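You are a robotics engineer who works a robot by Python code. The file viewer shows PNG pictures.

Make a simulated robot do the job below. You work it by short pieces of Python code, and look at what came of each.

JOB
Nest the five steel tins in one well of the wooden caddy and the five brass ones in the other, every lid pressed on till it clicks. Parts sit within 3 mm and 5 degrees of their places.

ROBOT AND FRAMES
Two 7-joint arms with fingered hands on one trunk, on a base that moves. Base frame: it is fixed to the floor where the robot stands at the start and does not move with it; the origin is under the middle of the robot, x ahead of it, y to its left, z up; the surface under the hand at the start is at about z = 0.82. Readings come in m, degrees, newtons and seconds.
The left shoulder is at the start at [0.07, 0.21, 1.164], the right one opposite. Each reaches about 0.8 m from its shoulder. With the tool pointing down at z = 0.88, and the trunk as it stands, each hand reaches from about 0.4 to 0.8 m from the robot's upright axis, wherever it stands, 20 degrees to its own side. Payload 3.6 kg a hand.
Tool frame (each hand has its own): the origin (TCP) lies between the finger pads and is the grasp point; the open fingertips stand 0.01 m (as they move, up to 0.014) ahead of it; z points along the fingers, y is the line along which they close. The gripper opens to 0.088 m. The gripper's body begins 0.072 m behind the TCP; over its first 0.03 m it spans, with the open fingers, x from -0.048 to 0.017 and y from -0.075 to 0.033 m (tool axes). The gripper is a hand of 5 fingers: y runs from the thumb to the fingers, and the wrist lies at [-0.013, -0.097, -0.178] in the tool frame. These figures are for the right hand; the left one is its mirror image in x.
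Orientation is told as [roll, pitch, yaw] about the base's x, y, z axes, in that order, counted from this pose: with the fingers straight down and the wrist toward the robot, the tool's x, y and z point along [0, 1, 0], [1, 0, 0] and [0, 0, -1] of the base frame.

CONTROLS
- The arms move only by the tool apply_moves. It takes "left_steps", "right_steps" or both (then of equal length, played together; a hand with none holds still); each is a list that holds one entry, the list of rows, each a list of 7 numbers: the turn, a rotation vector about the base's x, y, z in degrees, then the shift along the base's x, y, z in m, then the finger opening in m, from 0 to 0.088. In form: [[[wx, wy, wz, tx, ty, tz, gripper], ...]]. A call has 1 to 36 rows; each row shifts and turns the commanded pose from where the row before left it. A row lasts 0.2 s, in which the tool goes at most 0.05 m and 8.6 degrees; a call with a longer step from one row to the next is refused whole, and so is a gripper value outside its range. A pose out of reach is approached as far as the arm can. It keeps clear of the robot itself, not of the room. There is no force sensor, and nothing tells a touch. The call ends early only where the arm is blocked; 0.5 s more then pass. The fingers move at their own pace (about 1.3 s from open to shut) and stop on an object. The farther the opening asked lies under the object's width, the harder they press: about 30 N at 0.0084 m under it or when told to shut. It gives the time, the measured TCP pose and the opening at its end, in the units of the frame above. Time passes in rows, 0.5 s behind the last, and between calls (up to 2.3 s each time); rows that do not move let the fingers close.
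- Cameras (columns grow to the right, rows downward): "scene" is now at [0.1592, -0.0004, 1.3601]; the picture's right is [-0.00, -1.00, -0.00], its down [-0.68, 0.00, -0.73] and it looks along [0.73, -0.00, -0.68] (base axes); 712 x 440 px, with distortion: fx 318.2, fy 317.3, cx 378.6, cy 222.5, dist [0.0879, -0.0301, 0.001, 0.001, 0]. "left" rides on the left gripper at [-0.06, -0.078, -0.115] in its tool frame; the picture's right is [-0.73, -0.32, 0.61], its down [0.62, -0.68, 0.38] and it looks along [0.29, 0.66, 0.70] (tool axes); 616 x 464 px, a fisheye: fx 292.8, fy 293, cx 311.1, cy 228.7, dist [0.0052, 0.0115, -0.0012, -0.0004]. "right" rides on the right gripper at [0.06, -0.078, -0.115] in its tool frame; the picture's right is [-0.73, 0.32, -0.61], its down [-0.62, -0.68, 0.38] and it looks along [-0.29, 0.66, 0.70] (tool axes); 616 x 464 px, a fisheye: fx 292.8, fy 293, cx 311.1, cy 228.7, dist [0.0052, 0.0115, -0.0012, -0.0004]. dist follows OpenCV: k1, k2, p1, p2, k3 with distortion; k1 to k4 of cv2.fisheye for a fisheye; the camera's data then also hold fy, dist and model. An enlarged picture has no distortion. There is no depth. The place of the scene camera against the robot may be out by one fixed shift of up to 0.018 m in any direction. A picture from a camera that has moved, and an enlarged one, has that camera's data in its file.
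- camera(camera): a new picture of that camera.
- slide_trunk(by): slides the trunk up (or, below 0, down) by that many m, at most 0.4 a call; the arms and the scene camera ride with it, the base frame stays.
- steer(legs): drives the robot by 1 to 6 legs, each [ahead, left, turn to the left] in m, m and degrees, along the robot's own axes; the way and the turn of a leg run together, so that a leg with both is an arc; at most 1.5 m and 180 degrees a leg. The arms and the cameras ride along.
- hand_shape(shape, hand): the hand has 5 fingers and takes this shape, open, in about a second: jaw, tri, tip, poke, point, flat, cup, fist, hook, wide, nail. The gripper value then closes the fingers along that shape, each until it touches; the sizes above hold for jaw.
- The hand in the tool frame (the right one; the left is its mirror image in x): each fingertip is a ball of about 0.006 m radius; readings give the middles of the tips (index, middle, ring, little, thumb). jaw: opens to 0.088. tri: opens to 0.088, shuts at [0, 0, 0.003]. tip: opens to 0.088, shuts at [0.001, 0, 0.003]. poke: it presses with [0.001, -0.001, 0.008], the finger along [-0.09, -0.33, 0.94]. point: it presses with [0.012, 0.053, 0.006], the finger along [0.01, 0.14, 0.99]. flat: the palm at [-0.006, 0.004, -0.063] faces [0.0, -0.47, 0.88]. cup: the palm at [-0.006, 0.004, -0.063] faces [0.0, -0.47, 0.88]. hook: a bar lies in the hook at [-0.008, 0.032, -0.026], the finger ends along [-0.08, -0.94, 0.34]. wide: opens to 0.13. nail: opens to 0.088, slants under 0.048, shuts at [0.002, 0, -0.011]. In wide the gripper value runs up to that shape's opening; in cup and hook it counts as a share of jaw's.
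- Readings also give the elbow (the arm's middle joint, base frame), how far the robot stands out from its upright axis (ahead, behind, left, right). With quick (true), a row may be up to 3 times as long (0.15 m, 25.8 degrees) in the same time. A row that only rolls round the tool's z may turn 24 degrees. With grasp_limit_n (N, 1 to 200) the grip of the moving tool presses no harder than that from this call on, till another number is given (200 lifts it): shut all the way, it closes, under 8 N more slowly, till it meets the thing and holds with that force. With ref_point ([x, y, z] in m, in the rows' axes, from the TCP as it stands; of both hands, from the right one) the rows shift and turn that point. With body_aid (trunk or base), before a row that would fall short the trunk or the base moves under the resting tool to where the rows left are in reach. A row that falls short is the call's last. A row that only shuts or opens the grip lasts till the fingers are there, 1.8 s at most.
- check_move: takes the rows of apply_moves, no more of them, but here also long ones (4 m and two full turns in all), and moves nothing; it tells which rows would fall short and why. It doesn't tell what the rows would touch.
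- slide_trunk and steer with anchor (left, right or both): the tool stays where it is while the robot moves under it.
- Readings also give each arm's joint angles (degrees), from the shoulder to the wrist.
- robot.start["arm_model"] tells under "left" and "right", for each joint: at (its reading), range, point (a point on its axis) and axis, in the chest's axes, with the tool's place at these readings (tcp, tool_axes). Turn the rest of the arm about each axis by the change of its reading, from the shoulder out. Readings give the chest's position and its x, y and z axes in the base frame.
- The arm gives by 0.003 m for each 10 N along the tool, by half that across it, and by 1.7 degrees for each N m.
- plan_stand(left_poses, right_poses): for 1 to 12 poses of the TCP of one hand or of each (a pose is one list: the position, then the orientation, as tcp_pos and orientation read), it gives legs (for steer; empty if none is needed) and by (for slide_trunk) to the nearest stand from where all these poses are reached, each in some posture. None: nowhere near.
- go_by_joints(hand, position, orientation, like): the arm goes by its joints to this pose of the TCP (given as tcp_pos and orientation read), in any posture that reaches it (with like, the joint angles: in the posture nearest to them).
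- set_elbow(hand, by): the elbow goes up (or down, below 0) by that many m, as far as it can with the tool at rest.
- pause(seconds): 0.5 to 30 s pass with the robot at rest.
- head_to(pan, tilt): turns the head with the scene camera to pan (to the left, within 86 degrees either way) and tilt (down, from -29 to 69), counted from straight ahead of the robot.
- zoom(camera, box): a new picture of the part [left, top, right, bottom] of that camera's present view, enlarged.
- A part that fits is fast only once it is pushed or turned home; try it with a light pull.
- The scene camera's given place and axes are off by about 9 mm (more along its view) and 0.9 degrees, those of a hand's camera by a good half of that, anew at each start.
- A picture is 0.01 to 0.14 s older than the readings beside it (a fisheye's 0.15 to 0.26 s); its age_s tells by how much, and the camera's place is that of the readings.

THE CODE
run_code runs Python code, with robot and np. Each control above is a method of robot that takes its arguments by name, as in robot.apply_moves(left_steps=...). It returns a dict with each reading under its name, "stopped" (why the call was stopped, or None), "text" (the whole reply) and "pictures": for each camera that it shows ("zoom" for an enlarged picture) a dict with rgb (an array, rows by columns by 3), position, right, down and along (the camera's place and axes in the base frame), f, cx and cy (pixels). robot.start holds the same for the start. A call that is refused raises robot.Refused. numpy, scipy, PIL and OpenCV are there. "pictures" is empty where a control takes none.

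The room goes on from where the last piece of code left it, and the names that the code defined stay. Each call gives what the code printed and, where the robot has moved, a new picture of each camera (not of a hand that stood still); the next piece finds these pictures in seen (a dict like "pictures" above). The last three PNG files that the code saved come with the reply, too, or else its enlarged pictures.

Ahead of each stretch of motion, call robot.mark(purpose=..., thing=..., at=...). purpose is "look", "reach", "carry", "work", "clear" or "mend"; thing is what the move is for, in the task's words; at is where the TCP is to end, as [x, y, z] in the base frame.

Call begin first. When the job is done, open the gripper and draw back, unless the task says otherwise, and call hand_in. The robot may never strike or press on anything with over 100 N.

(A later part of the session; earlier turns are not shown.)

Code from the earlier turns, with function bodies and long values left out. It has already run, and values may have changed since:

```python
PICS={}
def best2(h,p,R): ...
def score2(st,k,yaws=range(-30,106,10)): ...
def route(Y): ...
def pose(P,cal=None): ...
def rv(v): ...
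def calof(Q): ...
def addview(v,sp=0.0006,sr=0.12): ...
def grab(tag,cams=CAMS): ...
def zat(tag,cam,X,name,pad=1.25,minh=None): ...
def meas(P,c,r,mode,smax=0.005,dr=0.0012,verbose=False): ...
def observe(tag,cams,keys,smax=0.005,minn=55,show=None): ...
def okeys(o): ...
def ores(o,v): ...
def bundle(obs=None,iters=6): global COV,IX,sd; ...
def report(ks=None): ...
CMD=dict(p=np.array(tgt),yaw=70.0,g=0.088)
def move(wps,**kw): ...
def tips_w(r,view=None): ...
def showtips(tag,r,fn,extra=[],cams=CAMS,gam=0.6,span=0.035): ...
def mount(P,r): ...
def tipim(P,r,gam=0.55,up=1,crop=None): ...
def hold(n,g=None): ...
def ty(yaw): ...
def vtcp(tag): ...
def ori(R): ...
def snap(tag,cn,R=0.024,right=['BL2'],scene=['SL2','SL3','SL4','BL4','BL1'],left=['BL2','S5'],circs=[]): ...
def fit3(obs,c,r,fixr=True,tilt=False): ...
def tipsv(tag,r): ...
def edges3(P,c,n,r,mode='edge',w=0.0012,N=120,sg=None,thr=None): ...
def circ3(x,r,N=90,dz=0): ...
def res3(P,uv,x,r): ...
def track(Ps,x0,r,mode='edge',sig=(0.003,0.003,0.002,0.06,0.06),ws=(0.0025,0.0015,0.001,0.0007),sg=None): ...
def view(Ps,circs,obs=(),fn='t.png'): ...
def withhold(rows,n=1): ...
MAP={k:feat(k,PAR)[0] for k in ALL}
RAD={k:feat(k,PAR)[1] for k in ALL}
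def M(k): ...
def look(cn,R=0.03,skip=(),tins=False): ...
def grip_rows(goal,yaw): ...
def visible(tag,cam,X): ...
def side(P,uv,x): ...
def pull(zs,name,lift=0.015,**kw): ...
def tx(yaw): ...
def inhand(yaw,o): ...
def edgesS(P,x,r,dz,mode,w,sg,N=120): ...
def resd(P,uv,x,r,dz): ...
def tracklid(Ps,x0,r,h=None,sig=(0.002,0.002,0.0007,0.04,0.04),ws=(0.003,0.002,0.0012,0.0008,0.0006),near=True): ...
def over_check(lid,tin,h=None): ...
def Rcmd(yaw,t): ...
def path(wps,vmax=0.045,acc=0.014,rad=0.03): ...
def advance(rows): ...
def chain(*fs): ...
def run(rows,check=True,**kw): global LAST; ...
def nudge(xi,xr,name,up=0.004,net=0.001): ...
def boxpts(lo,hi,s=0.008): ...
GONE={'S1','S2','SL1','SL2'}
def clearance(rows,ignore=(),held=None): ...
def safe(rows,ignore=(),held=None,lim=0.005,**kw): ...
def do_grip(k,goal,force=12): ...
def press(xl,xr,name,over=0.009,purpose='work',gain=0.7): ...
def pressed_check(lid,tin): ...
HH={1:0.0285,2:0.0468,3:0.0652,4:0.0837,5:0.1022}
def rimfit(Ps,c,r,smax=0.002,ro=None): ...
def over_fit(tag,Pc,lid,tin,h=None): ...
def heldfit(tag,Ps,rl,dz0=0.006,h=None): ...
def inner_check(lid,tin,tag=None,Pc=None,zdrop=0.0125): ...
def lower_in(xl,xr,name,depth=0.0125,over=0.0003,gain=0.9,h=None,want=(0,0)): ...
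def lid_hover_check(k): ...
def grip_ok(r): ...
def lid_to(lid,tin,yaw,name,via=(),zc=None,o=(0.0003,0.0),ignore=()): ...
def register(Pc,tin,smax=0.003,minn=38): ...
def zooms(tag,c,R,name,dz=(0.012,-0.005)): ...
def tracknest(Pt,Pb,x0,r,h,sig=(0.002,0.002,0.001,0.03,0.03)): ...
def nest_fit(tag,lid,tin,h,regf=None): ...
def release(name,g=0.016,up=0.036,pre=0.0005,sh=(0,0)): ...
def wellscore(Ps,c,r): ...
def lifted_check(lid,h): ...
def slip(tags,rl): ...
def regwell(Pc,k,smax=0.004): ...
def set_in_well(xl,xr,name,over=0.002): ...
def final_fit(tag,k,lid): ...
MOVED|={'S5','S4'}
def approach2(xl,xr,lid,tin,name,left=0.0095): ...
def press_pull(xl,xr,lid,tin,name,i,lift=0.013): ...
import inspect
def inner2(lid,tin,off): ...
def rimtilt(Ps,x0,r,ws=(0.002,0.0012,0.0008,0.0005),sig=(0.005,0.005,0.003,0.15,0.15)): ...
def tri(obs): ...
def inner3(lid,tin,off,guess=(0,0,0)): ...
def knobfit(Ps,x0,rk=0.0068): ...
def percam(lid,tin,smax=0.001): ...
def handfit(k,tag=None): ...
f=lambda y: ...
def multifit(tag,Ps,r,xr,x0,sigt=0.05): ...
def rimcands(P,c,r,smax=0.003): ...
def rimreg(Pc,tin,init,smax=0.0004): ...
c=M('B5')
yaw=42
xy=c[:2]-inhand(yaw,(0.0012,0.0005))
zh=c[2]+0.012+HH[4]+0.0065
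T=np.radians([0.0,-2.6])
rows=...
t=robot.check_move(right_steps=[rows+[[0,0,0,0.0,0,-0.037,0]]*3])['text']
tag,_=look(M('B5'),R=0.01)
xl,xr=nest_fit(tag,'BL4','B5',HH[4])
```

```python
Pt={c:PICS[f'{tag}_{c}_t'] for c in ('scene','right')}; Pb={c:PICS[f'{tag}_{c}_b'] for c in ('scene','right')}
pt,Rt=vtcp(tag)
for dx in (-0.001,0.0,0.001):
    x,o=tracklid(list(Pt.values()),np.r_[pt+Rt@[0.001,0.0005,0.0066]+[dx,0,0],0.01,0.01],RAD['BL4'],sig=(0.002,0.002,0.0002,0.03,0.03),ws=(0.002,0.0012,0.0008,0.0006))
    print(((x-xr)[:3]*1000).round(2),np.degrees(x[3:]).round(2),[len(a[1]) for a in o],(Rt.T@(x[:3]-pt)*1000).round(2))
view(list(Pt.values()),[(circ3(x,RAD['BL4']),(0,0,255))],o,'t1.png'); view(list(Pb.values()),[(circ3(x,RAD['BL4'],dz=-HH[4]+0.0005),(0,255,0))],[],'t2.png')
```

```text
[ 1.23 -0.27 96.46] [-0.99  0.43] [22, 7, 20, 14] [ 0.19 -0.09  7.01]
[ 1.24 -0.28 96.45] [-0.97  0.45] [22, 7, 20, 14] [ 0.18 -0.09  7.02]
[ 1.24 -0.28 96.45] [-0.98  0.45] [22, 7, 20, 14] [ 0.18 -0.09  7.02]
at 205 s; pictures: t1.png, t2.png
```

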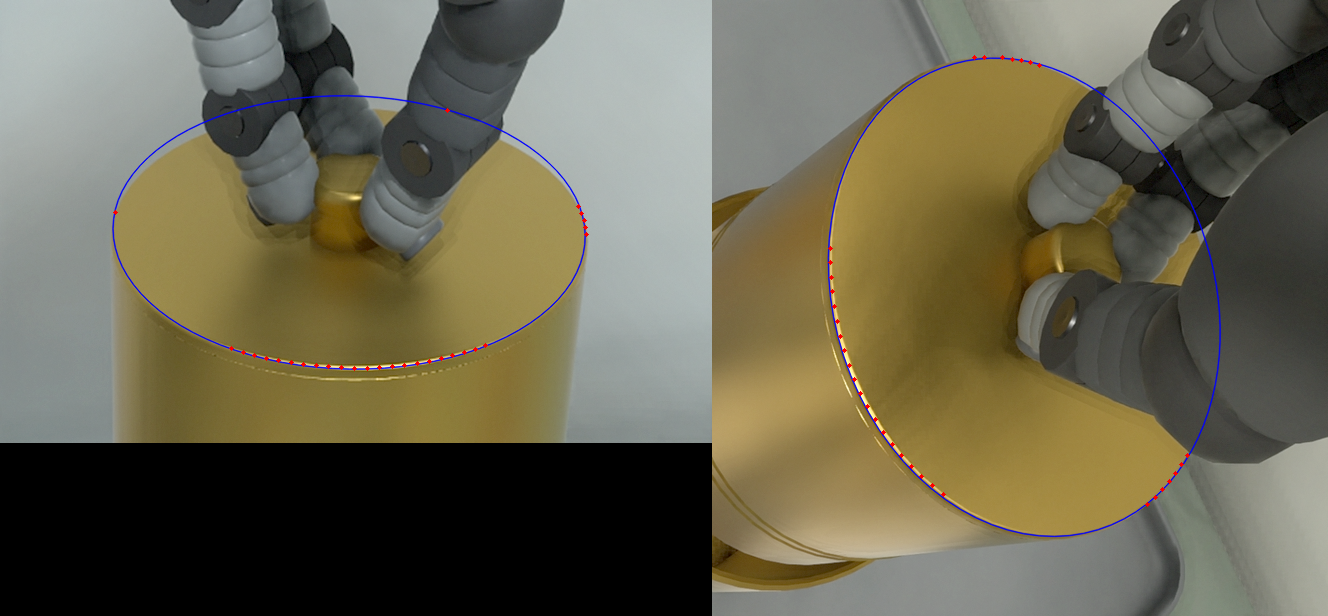

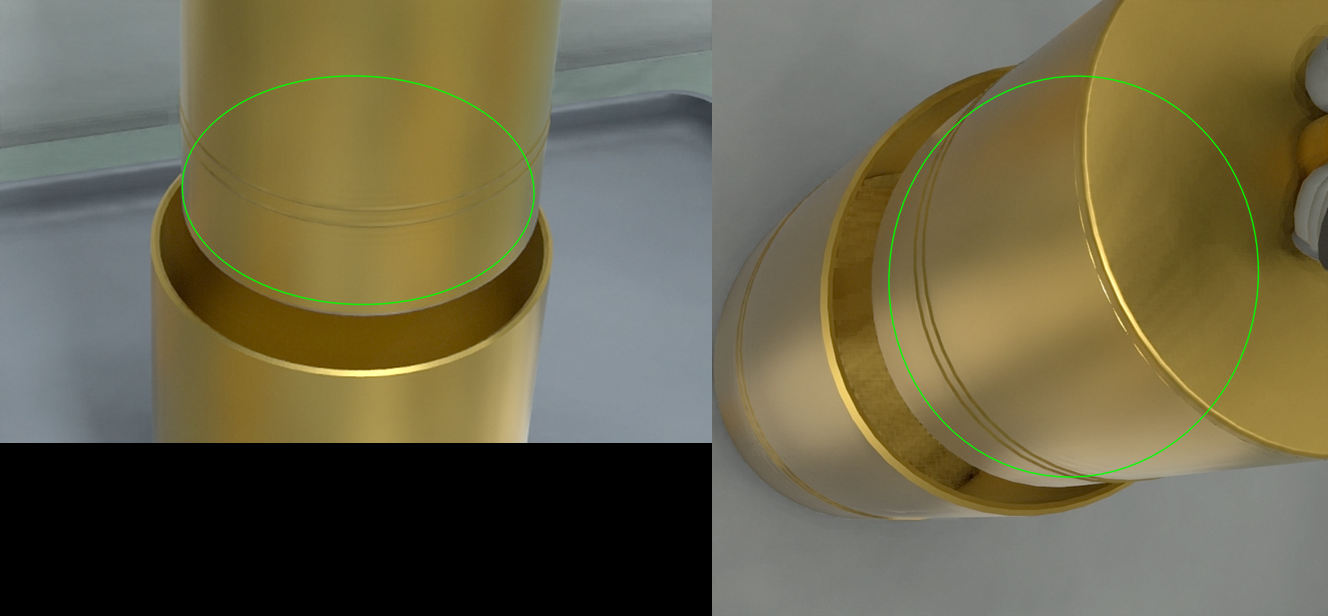

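```python
exec(inspect.getsource(tracknest).replace('def tracknest(','def tracknest2(').replace('(0.003,0.002,0.002,0.0012,0.0008,0.0006)','(0.0012,0.0012,0.0008,0.0006)').replace('if it>0','if True').replace('if it==0: sg[3:]=1e-4','pass'))
def multinest(tag,Pt,Pb,x0,xr,r,h):
    pt,Rt=vtcp(tag); out=[]
    for dz in (-0.001,0,0.001,0.002):
        for dx in (-0.002,-0.001,0,0.001):
            for a in (-0.008,0.0,0.008):
                try: x,o=tracknest2(Pt,Pb,x0+[dx,0,dz,a,0],r,h)
                except ValueError: continue
                out.append((sum(len(q[1]) for q in o),x,o))
    out.sort(key=lambda a:-a[0])
    for n,x,o in out[:5]: print(n,'top',((x-xr)[:3]*1000).round(2),'tilt',np.degrees(x[3:]).round(2),'bottom',((circ3(x,0,1,dz=-h)[0]-xr[:3])*1000).round(2),'tool',(Rt.T@(x[:3]-pt)*1000).round(1),[len(a[1]) for a in o])
    n,x,o=out[0]; view(Pt,[(circ3(x,r),(0,0,255))],o,'t1.png'); view(Pb,[(circ3(x,r,dz=-h+0.0005),(0,255,0))],o,'t2.png'); return x
x5=multinest(tag,list(Pt.values()),list(Pb.values()),xl,xr,RAD['BL4'],HH[4])
```

```text
135 top [ 1.57 -0.4  94.62] tilt [1.37 0.52] bottom [-0.42 -1.17 10.94] tool [-0.1  0.   8.9] [22, 2, 20, 5, 41, 45]
134 top [ 1.46 -0.33 94.74] tilt [1.3  0.53] bottom [-0.44 -1.1  11.07] tool [ 0.1 -0.   8.7] [22, 2, 21, 4, 39, 46]
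133 top [ 1.56 -0.43 94.63] tilt [1.37 0.5 ] bottom [-0.44 -1.15 10.96] tool [-0.1 -0.   8.9] [22, 1, 21, 2, 42, 45]
132 top [ 1.68 -0.54 94.53] tilt [1.41 0.42] bottom [-0.38 -1.15 10.85] tool [-0.2 -0.   9. ] [22, 1, 21, 1, 43, 44]
132 top [ 1.68 -0.54 94.52] tilt [1.41 0.42] bottom [-0.38 -1.15 10.85] tool [-0.2 -0.   9. ] [22, 1, 21, 1, 43, 44]
at 205 s; pictures: t1.png, t2.png
```

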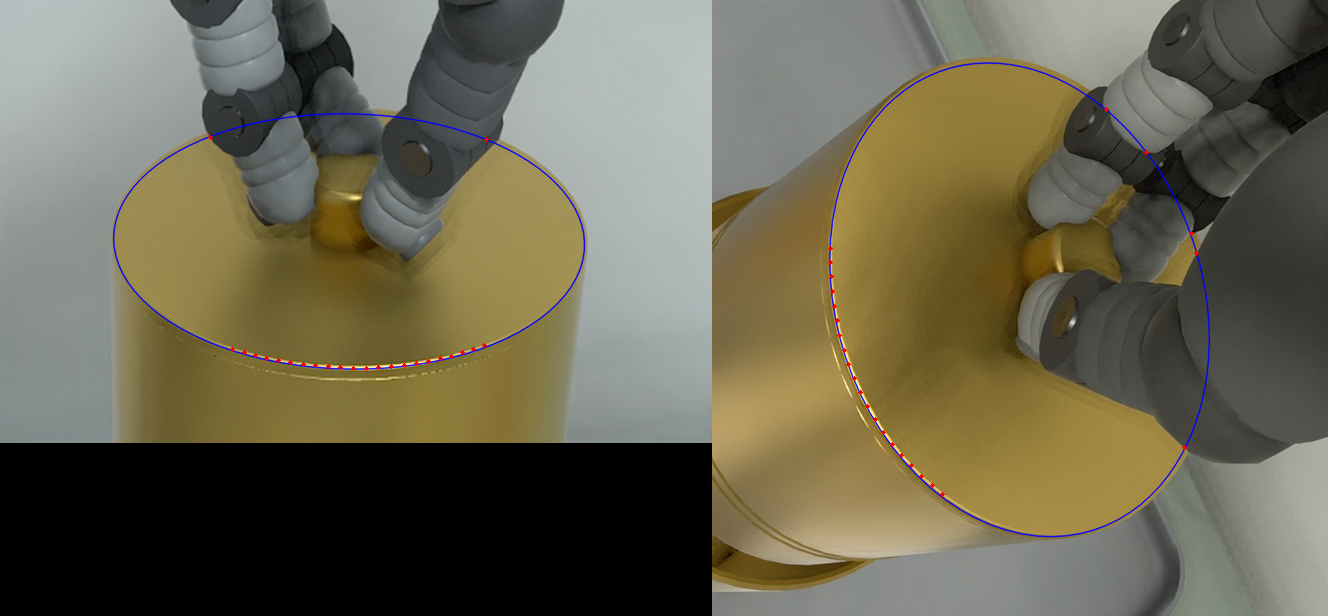

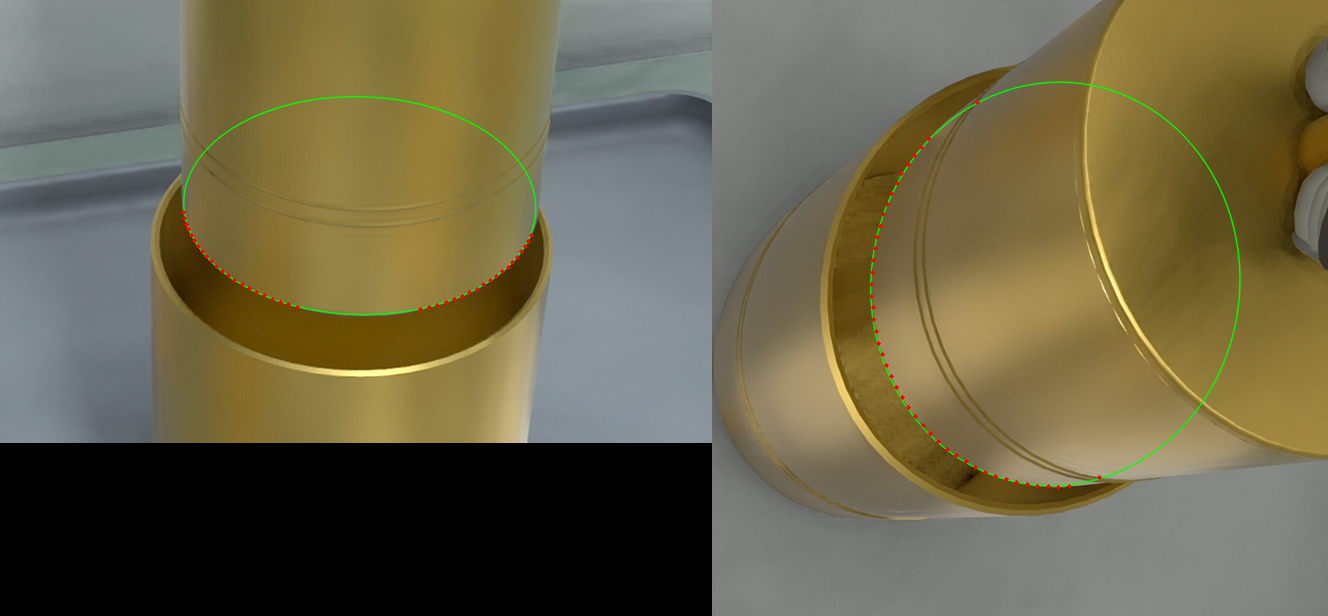

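```python
MOVED.add('B5'); MAP['B5']=np.r_[0.5*(xr[:2]+MAP['B5'][:2]),MAP['B5'][2]]
xl=np.r_[xr[:3]+[0.0007,-0.0003,0.0953],np.radians([1.25,0.5])]
r=lower_in(xl,xr,'closed brass tin 4 into brass tin 5',over=-0.001,h=HH[4],want=np.array([-0.0003,0.0003]))
tag,Pc,xi,xr2=inner_check('BL4','B5')
pt,Rt=vtcp(tag); print('pred-rim',((pt+Rt@np.array([0.0008,0.0003,0.0067])-xr2[:3])*1000).round(2))
```

```text
t=207.2 rows=11 stopped=None cmd=[ 0.749  -0.02    0.9265] tilt=[ 0.5 -3.7] tcp-cmd=[-1.3  0.7  0.3] ori=[-2.1, -3.0, 42.1] w=0.0061 q=[96.0, 54.1, -109.3, 94.5, 73.5, -38.2, 25.7]
   tips [0.0073, 0.0082, 0.0026] [-0.0069, 0.0078, 0.0032] [-0.0015, -0.0114, 0.002]
tag 89 refs ['right_BL5', 'left_BL5']
vtcp [ 0.7483 -0.0197  0.9271] [-2.04 -3.01 42.06] -cmd [-0.7  0.3  0.7]
   scene rim vs map [-0.2  0.3  0.2] [54, 56]
   right rim vs map [-0.2  0.1  0.4] [65, 59]
   vtcp-cmd [-0.7  0.4  0.2]
inner-rim [ -1.34  -0.61 -11.67] [ 0.4 -0.3] [37, 26]
pred-rim [ -0.75   0.32 -11.07]
at 208 s; pictures: scene, right, t.png
```

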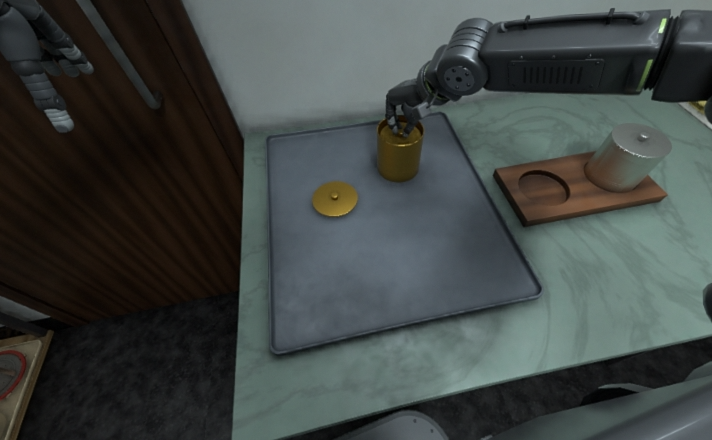

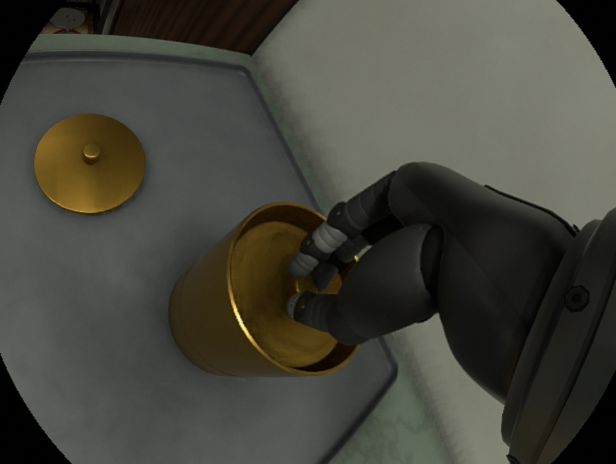

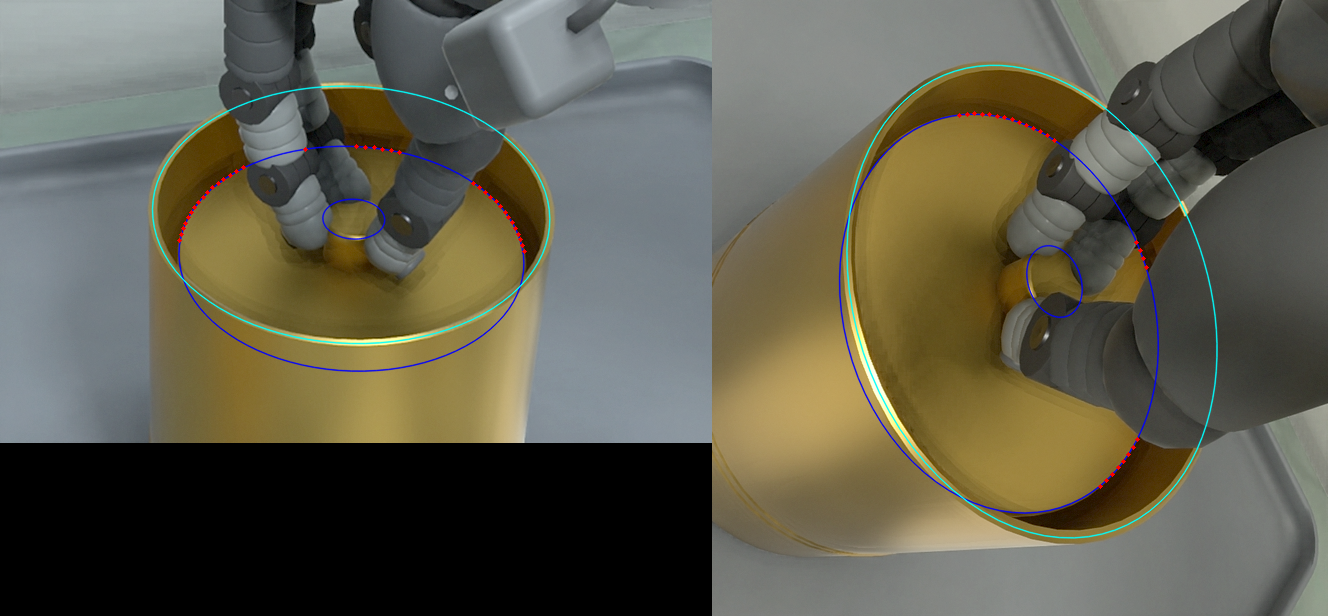

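```python
p=CMD['p'].copy(); g=0.017; name='closed brass tin 4 in brass tin 5'; q=p+[0.0011,0.0010,0]
robot.mark(purpose='carry',thing=name,at=[float(q[0]),float(q[1]),float(q[2]-0.001)])
r=run([[0.,0,0,0.0011,0.0010,0.0,0.0],[0.,0,0,0,0,-0.0011,0.0]]+hold(1,0.0))
tag,Pc,xi,xr2=inner_check('BL4','B5')
if np.hypot(*(xi-xr2)[:2])<0.0015:
    r=release(name,g=g,up=0.038,pre=0)
    tag,Pc,xi,xr2=inner_check('BL4','B5')
```

```text
t=208.3 rows=3 stopped=None cmd=[ 0.7501 -0.019   0.9254] tilt=[ 0.5 -3.7] tcp-cmd=[-0.2  0.8  1.3] ori=[-2.1, -3.0, 42.1] w=0.0068 q=[95.8, 53.7, -109.2, 94.0, 73.7, -38.0, 25.4]
   tips [0.0073, 0.0082, 0.0026] [-0.0068, 0.0082, 0.003] [-0.0015, -0.0114, 0.002]
tag 90 refs ['right_BL5', 'left_BL5']
vtcp [ 0.7498 -0.0191  0.9268] [-2.04 -3.09 42.  ] -cmd [-0.2 -0.1  1.5]
   scene rim vs map [-0.1  0.2  0.2] [62, 58]
   right rim vs map [-0.3 -0.2  0.4] [66, 42]
   vtcp-cmd [-0.1  0.2  1.1]
inner-rim [ -0.52   0.83 -11.39] [ 0.3 -0.5] [34, 21]
t=211.2 rows=7 stopped=None cmd=[ 0.7501 -0.019   0.9634] tilt=[-0.  0.] tcp-cmd=[-2.4 -0.9  1.2] ori=[0.2, -0.1, 42.1] w=0.0177 q=[99.1, 53.4, -106.2, 92.0, 83.8, -44.9, 18.8]
   tips [0.0087, 0.0135, 0.0027] [-0.0072, 0.0146, 0.0044] [0.0006, -0.0147, 0.0021]
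tag 91 refs ['right_BL5', 'left_BL5']
vtcp [ 0.7486 -0.0184  0.9644] [ 0.36 -0.19 41.93] -cmd [-1.5  0.5  1.1]
   scene rim vs map [-0.3  0.1  0.2] [57, 66]
   right rim vs map [-0.1 -0.2  0.4] [74, 79]
   vtcp-cmd [-1.6  0.9  0.7]
inner-rim [ -0.39   0.99 -12.38] [-0.3 -0. ] [59, 48]
at 211 s; pictures: scene, right, t.png
```

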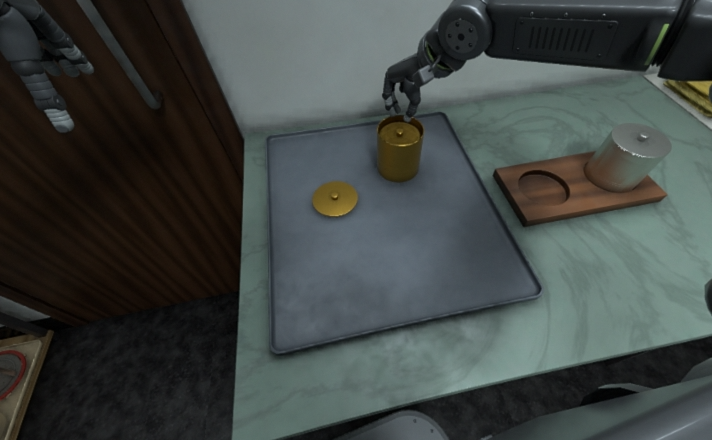

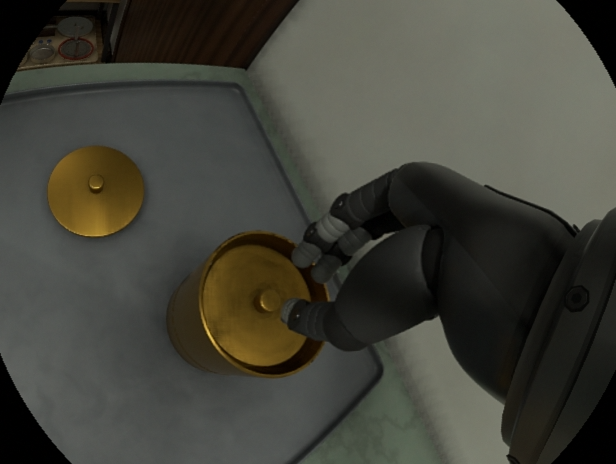

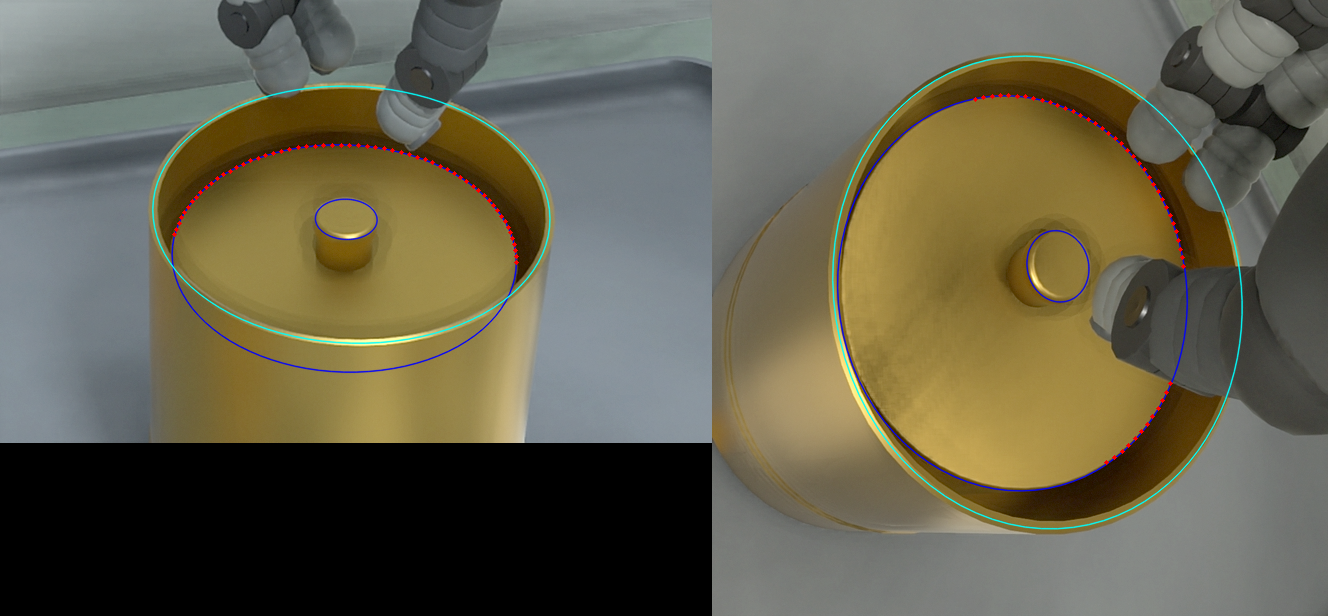

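```python
MAP['B5']=np.r_[xr2[:2],MAP['B5'][2]]
c=M('BL5'); yaw=48; xy=c[:2]+0.001*ty(yaw)-0.0008*tx(yaw)
rows=withhold(path([(0.70,0.055,0.967,45,0.024),(xy[0]+0.002,xy[1]-0.003,0.90,yaw,0.024),(xy[0],xy[1],0.863,yaw,0.024,0.02)],rad=[0.03,0.02]),2)
t=robot.check_move(right_steps=[rows+[[0,0,0,0.0,0,-0.021,0.024]]])['text']; print(t[:100]); assert 'every row' in t
robot.mark(purpose='reach',thing='brass lid 5',at=[float(xy[0]),float(xy[1]),0.843])
safe(rows)
goal=lid_hover_check('BL5')
```

```text
every row is in reach
right fingertips at the last pose, as now bent (base frame): [[0.664, 0.131, 0
clear mm [('BL5', 9), ('B5', 26), ('wall', 130), ('S5', 306)]
t=213.4 rows=10 stopped=None cmd=[0.6619 0.1145 0.863 ] tilt=[ 0. -0.] tcp-cmd=[-0.6  0.5 -0.1] ori=[-0.1, 0.2, 47.8] w=0.0254 q=[89.3, 36.2, -110.7, 97.9, 56.6, -40.8, 50.3]
   tips [0.0083, 0.0184, 0.0031] [-0.0063, 0.018, 0.0032] [-0.0011, -0.0191, 0.0014]
tag 92 refs ['left_BL5']
vtcp [0.6621 0.1137 0.8631] [-0.1   0.24 47.8 ] -cmd [ 0.2 -0.8  0.1]
lid [0.6606 0.1144 0.8371] [39, 99, 57] vs map [-0.   0.1  0.1] in tool [ 1.6 -0.4 26. ]
goal [0.6612 0.1156 0.8432]
at 213 s; pictures: scene, right, t.png
```

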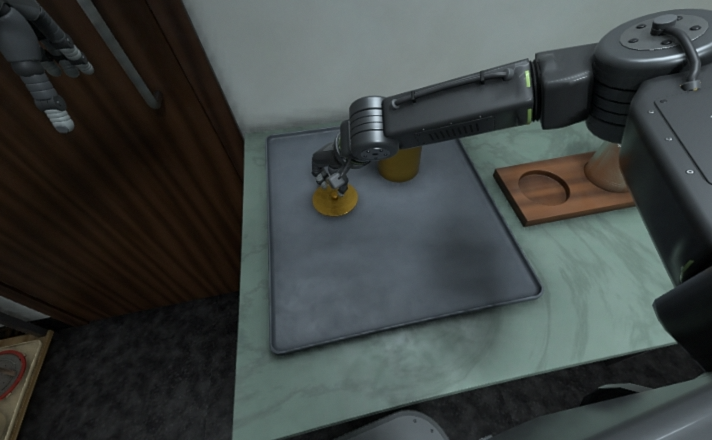

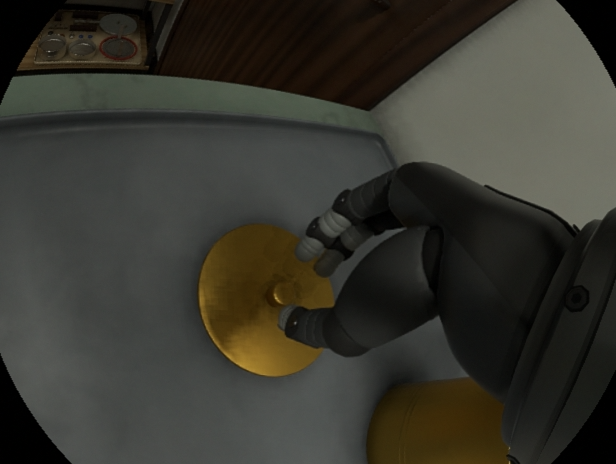

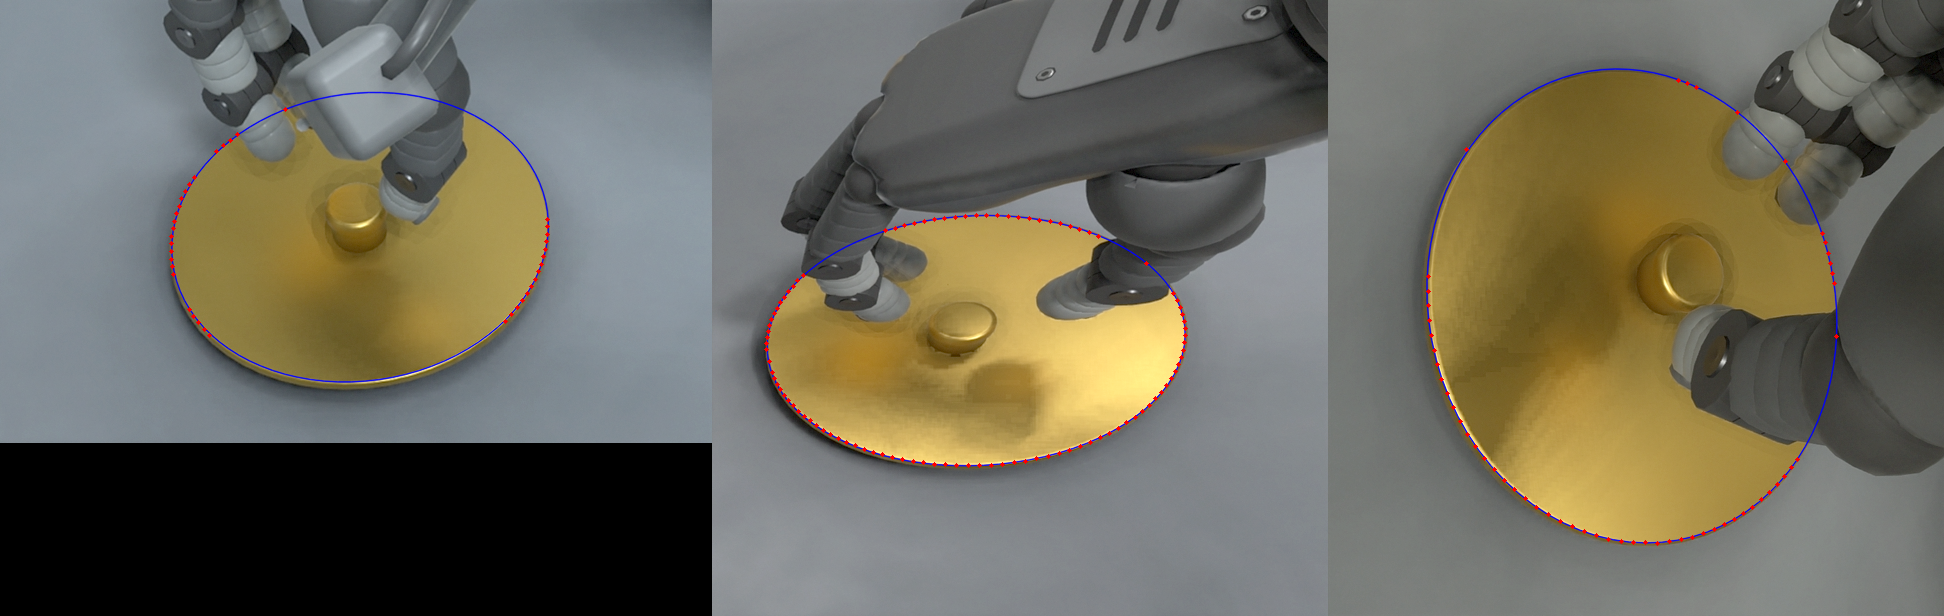

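```python
goal[2]=0.8429
assert clearance(grip_rows(goal,48),ignore=('BL5',))>0.008
xl=do_grip('BL5',goal,16); assert grip_ok(LAST)
```

```text
clear mm [('B5', 61), ('wall', 189), ('S5', 422)]
t=216.1 rows=6 stopped=None cmd=[0.6618 0.115  0.8429] tilt=[ 0. -0.] tcp-cmd=[-0.7  0.2  0.2] ori=[-0.1, 0.1, 47.8] w=0.0082 q=[86.5, 35.3, -110.7, 96.1, 53.9, -39.5, 51.2]
   tips [0.0075, 0.0079, 0.0028] [-0.0064, 0.0079, 0.0032] [-0.0004, -0.0123, 0.0022]
tag 93 refs []
vtcp [0.6619 0.1145 0.8425] [-0.09  0.21 47.85] -cmd [ 0.1 -0.6 -0.4]
lid [0.6607 0.1151 0.8369] tilt [-0.    0.63] [21, 11, 44, 8, 9, 10] in tool [ 1.29 -0.37  5.64]
gap 20.2
at 216 s; pictures: scene, right, t.png
```

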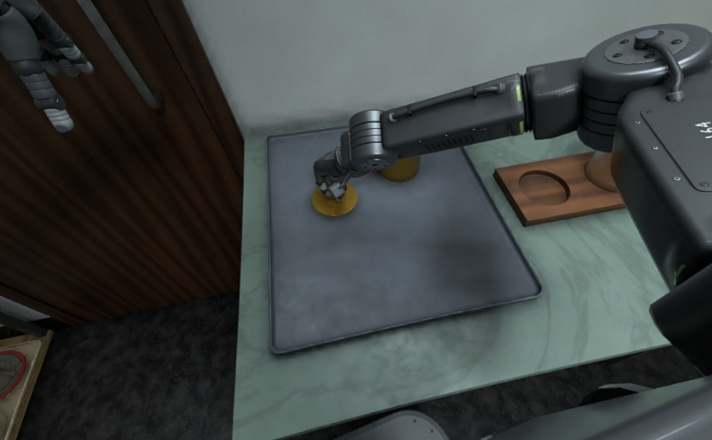

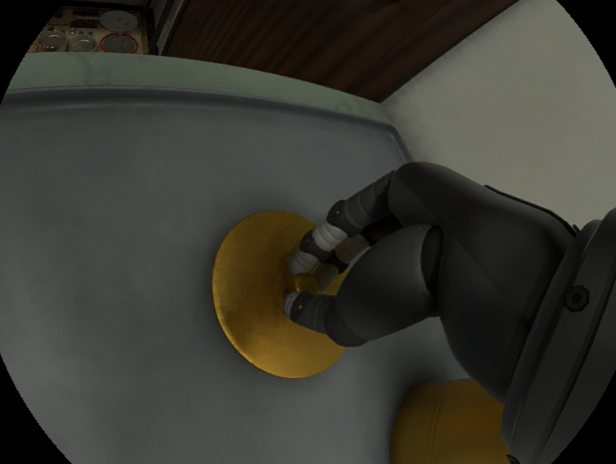

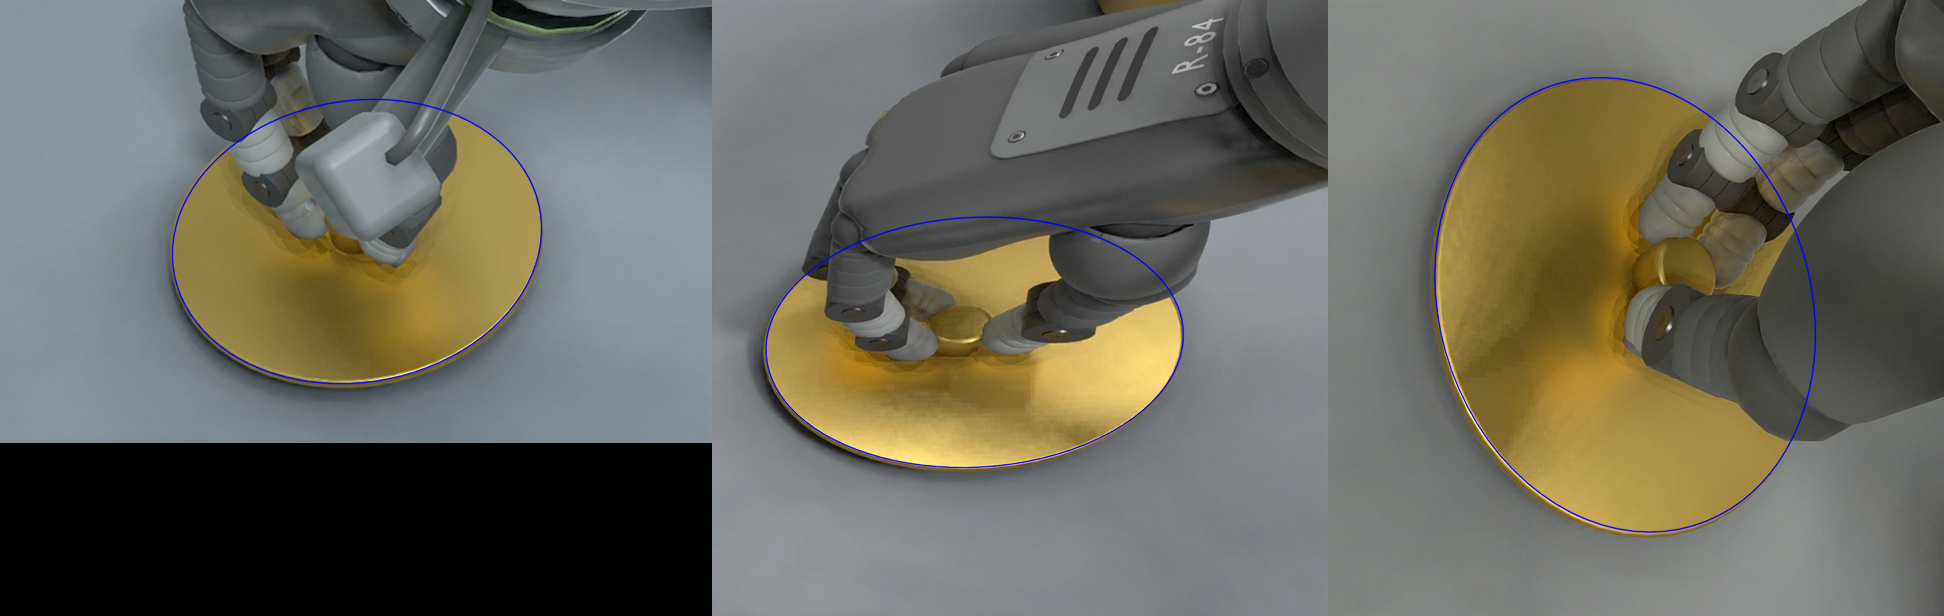

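```python
p=CMD['p']
tag,Pc,xl,xr=lid_to('BL5','B5',42,'brass lid 5 onto brass tin 5',via=[(p[0]+0.004,p[1]-0.006,0.965,46,0.0,0.028)],zc=0.963,o=(0.001,-0.0003))
```

```text
clear mm [('B5', 11), ('wall', 128), ('S5', 298)]
t=218.8 rows=13 stopped=None cmd=[ 0.7499 -0.0197  0.9521] tilt=[ 0. -0.] tcp-cmd=[-0.3  0.7  0.1] ori=[-0.2, -0.1, 41.9] w=0.0072 q=[97.1, 53.2, -106.1, 91.7, 82.0, -43.7, 19.4]
   tips [0.0075, 0.0079, 0.0028] [-0.0081, 0.0073, 0.0034] [-0.0009, -0.011, 0.0023]
tag 94 refs []
vtcp [ 0.7498 -0.0197  0.953 ] [ 0.02 -0.13 41.88] -cmd [-0.1  0.   0.9]
   scene rim vs map [-0.  -0.1  0. ] [42, 55]
   right rim vs map [ 0.5 -0.4  0.1] [38, 12]
   vtcp-cmd [-0.7  0.2  0.8]
lid [ 0.7493 -0.0195  0.9468] tilt [ 0.09 -0.3 ] [21, 12, 24, 12] in tool [-0.11 -0.04  6.07]
lid-rim [ 0.32 -0.25 15.77]
at 219 s; pictures: scene, right, t.png
```

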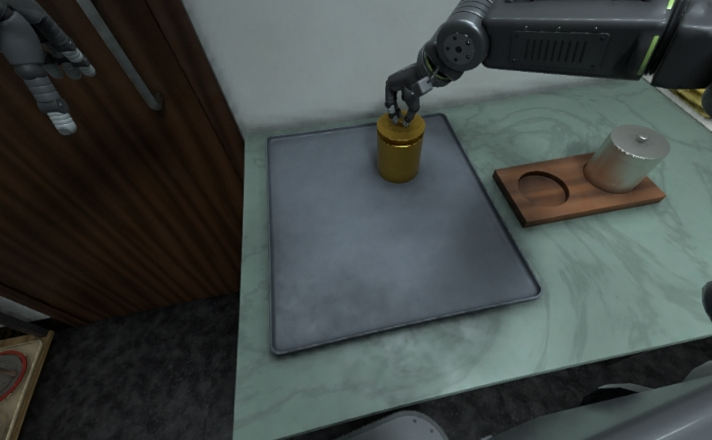

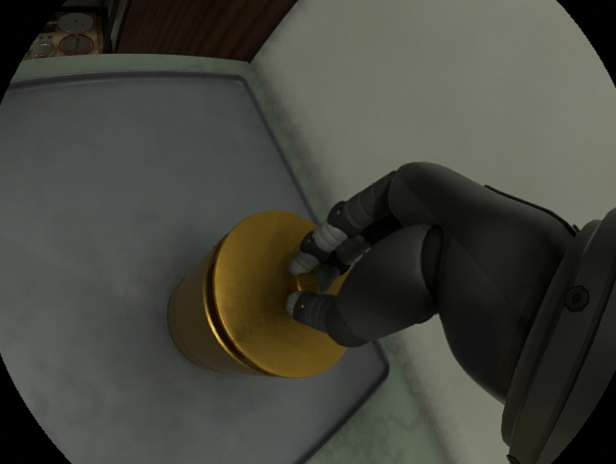

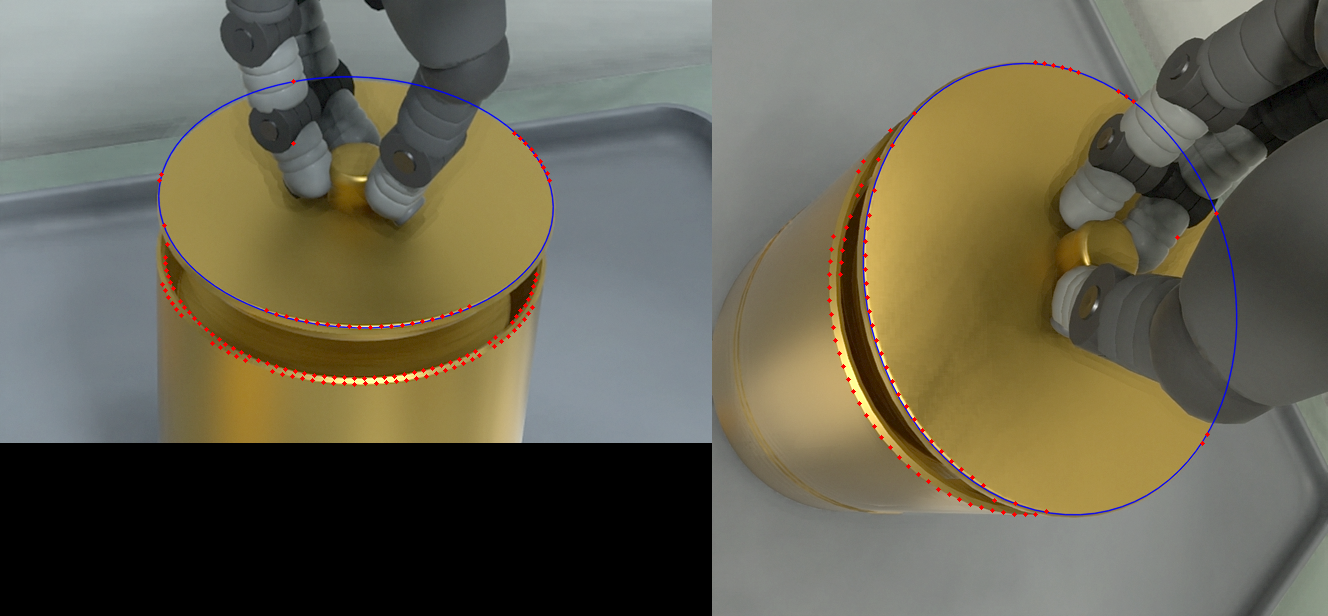

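```python
xl[0]-=0.0002
tag,xl=press_pull(xl,xr,'BL5','B5','brass lid 5 on brass tin 5',5)
```

```text
t=220.2 rows=6 stopped=None cmd=[ 0.7498 -0.0195  0.9293] tilt=[ 0. -0.] tcp-cmd=[0.5 0.2 9.4] ori=[-0.3, -0.5, 41.9] w=0.0071 q=[95.0, 52.8, -106.1, 90.8, 80.6, -41.7, 19.6]
   tips [0.0083, 0.007, 0.0038] [-0.0081, 0.0073, 0.0034] [-0.0009, -0.011, 0.0023]
seat z 0.9382845060022174
tag 95 refs []
vtcp [ 0.7495 -0.0193  0.9374] [-0.11 -0.4  41.87] -cmd [-0.3  0.2  8.1]
lid [ 0.7482 -0.0193  0.9324] tilt [ 2.44 -0.66] [16, 22, 11] in tool [ 0.83 -1.02  4.91]
lid-rim [-0.85 -0.14  1.39]
t=221.5 rows=4 stopped=None cmd=[ 0.7498 -0.0195  0.9513] tilt=[ 0. -0.] tcp-cmd=[ 0.3 -1.2 -1.2] ori=[-0.2, 0.2, 41.8] w=0.007 q=[97.5, 53.2, -107.2, 91.7, 82.2, -43.0, 19.5]
   tips [0.0083, 0.007, 0.0038] [-0.0081, 0.0073, 0.0034] [-0.0009, -0.011, 0.0023]
tag 96 refs []
vtcp [ 0.7496 -0.0211  0.9502] [-0.09 -0.12 41.83] -cmd [-0.2 -1.6 -1.1]
lid [ 0.7488 -0.0209  0.9433] tilt [1.47 0.45] [16, 13, 18, 12, 54, 9, 8] in tool [ 0.7  -0.57  6.81]
at 222 s; pictures: scene, t0.png, t1.png, t2.png
```

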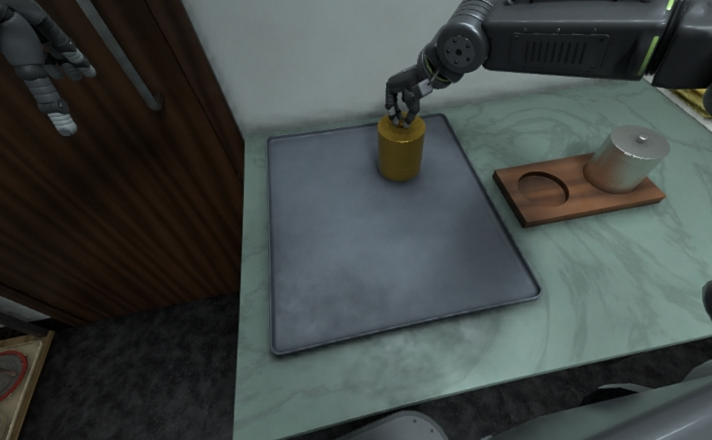

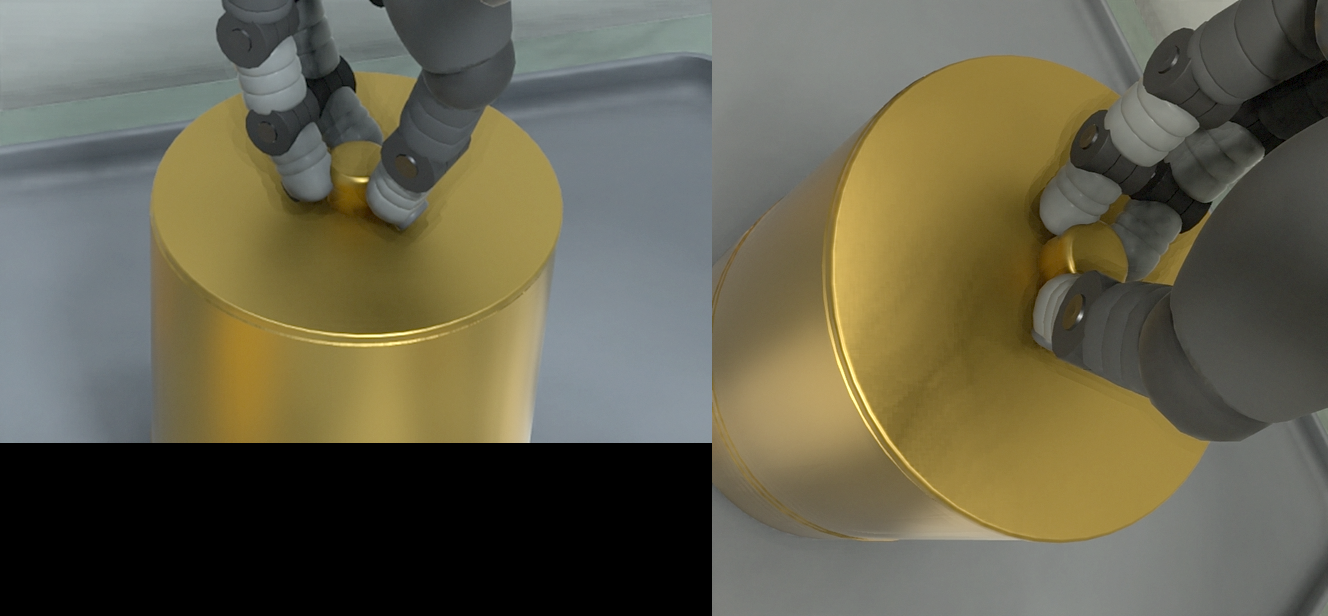

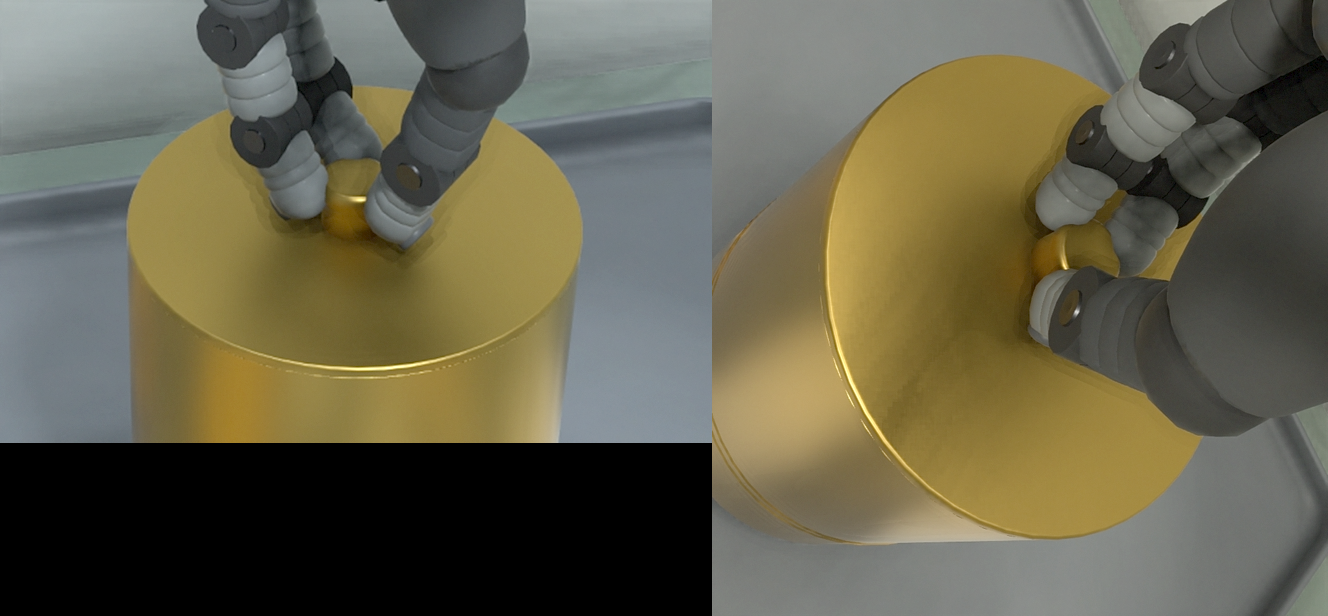

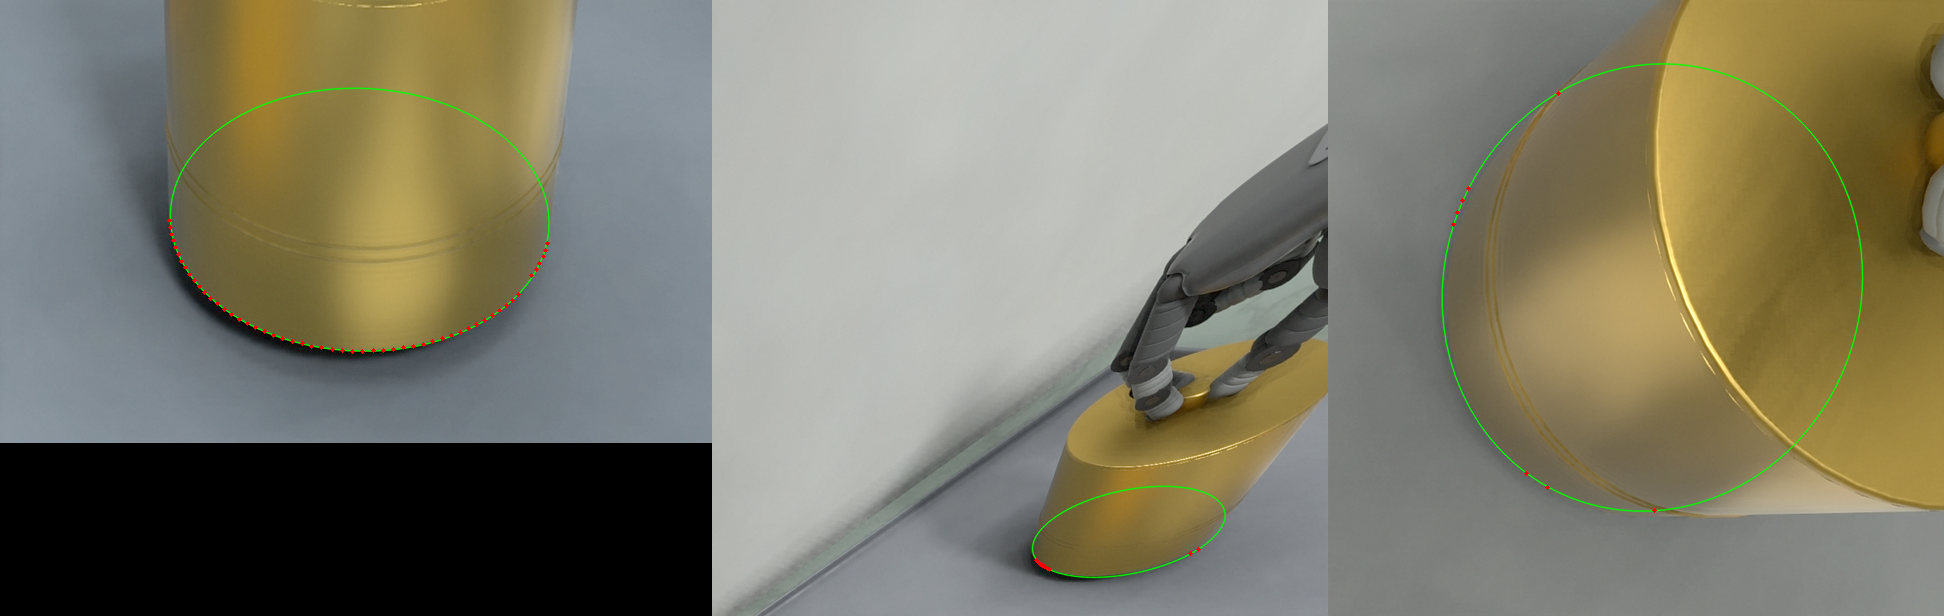

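```python
GONE.add('B5'); c=M('W1'); yaw=30; print(c)
xy=c[:2]-inhand(yaw,(0.0005,-0.0004)); zh=0.968; T=np.radians([0.1,-1.3])
rows=withhold(path([(0.742,-0.045,0.98,41,0.0,0.02),(xy[0],xy[1],0.978,yaw,0.0,None,T),(xy[0],xy[1],zh,yaw,0.0,0.008)],vmax=0.034,acc=0.007,rad=[0.025,0.009]),2)
t=robot.check_move(right_steps=[rows+[[0,0,0,0.0,0,-0.028,0]]])['text']; print(t[:100]); assert 'every row' in t
robot.mark(purpose='carry',thing='nest of five brass tins into the free well of the caddy',at=[float(xy[0]),float(xy[1]),0.944])
safe(rows,held=(RAD['BL5'],HH[5]))
tag,_=look(M('W1'),R=0.01); xl,xr=nest_fit(tag,'BL5','W1',HH[5],regwell)
```

```text
[ 0.6648 -0.3017  0.8477]
every row is in reach
right fingertips at the last pose, as now bent (base frame): [[0.667, -0.291, 
clear mm [('S5', 48), ('wall', 129)]
t=225.7 rows=16 stopped=None cmd=[ 0.6654 -0.3019  0.968 ] tilt=[ 0.1 -1.3] tcp-cmd=[-0.6  0.4 -1.1] ori=[-0.6, -0.9, 29.8] w=0.0057 q=[99.3, 99.3, -100.7, 106.4, 91.3, -51.1, -6.1]
   tips [0.0083, 0.007, 0.0038] [-0.0075, 0.008, 0.0033] [0.0004, -0.0106, 0.0013]
tag 97 refs []
vtcp [ 0.6641 -0.3021  0.9677] [-0.38 -0.96 29.87] -cmd [-1.4 -0.2 -0.3]
   scene well vs map [-0.3  0.1  0. ] 47
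   right well vs map [ 0.7 -1.2  0. ] 38
   vtcp-cmd [-2.   1.  -0.3]
lid [ 0.6623 -0.3004  0.9618] tilt [1.16 0.19] [27, 46, 16, 3, 57, 38] in tool [ 1.08 -0.79  5.91]
lid-rim [ -2.55   1.32 114.1 ] bottom-rim [-4.62  0.99 11.92]
at 226 s; pictures: scene, right, t1.png, t2.png
```

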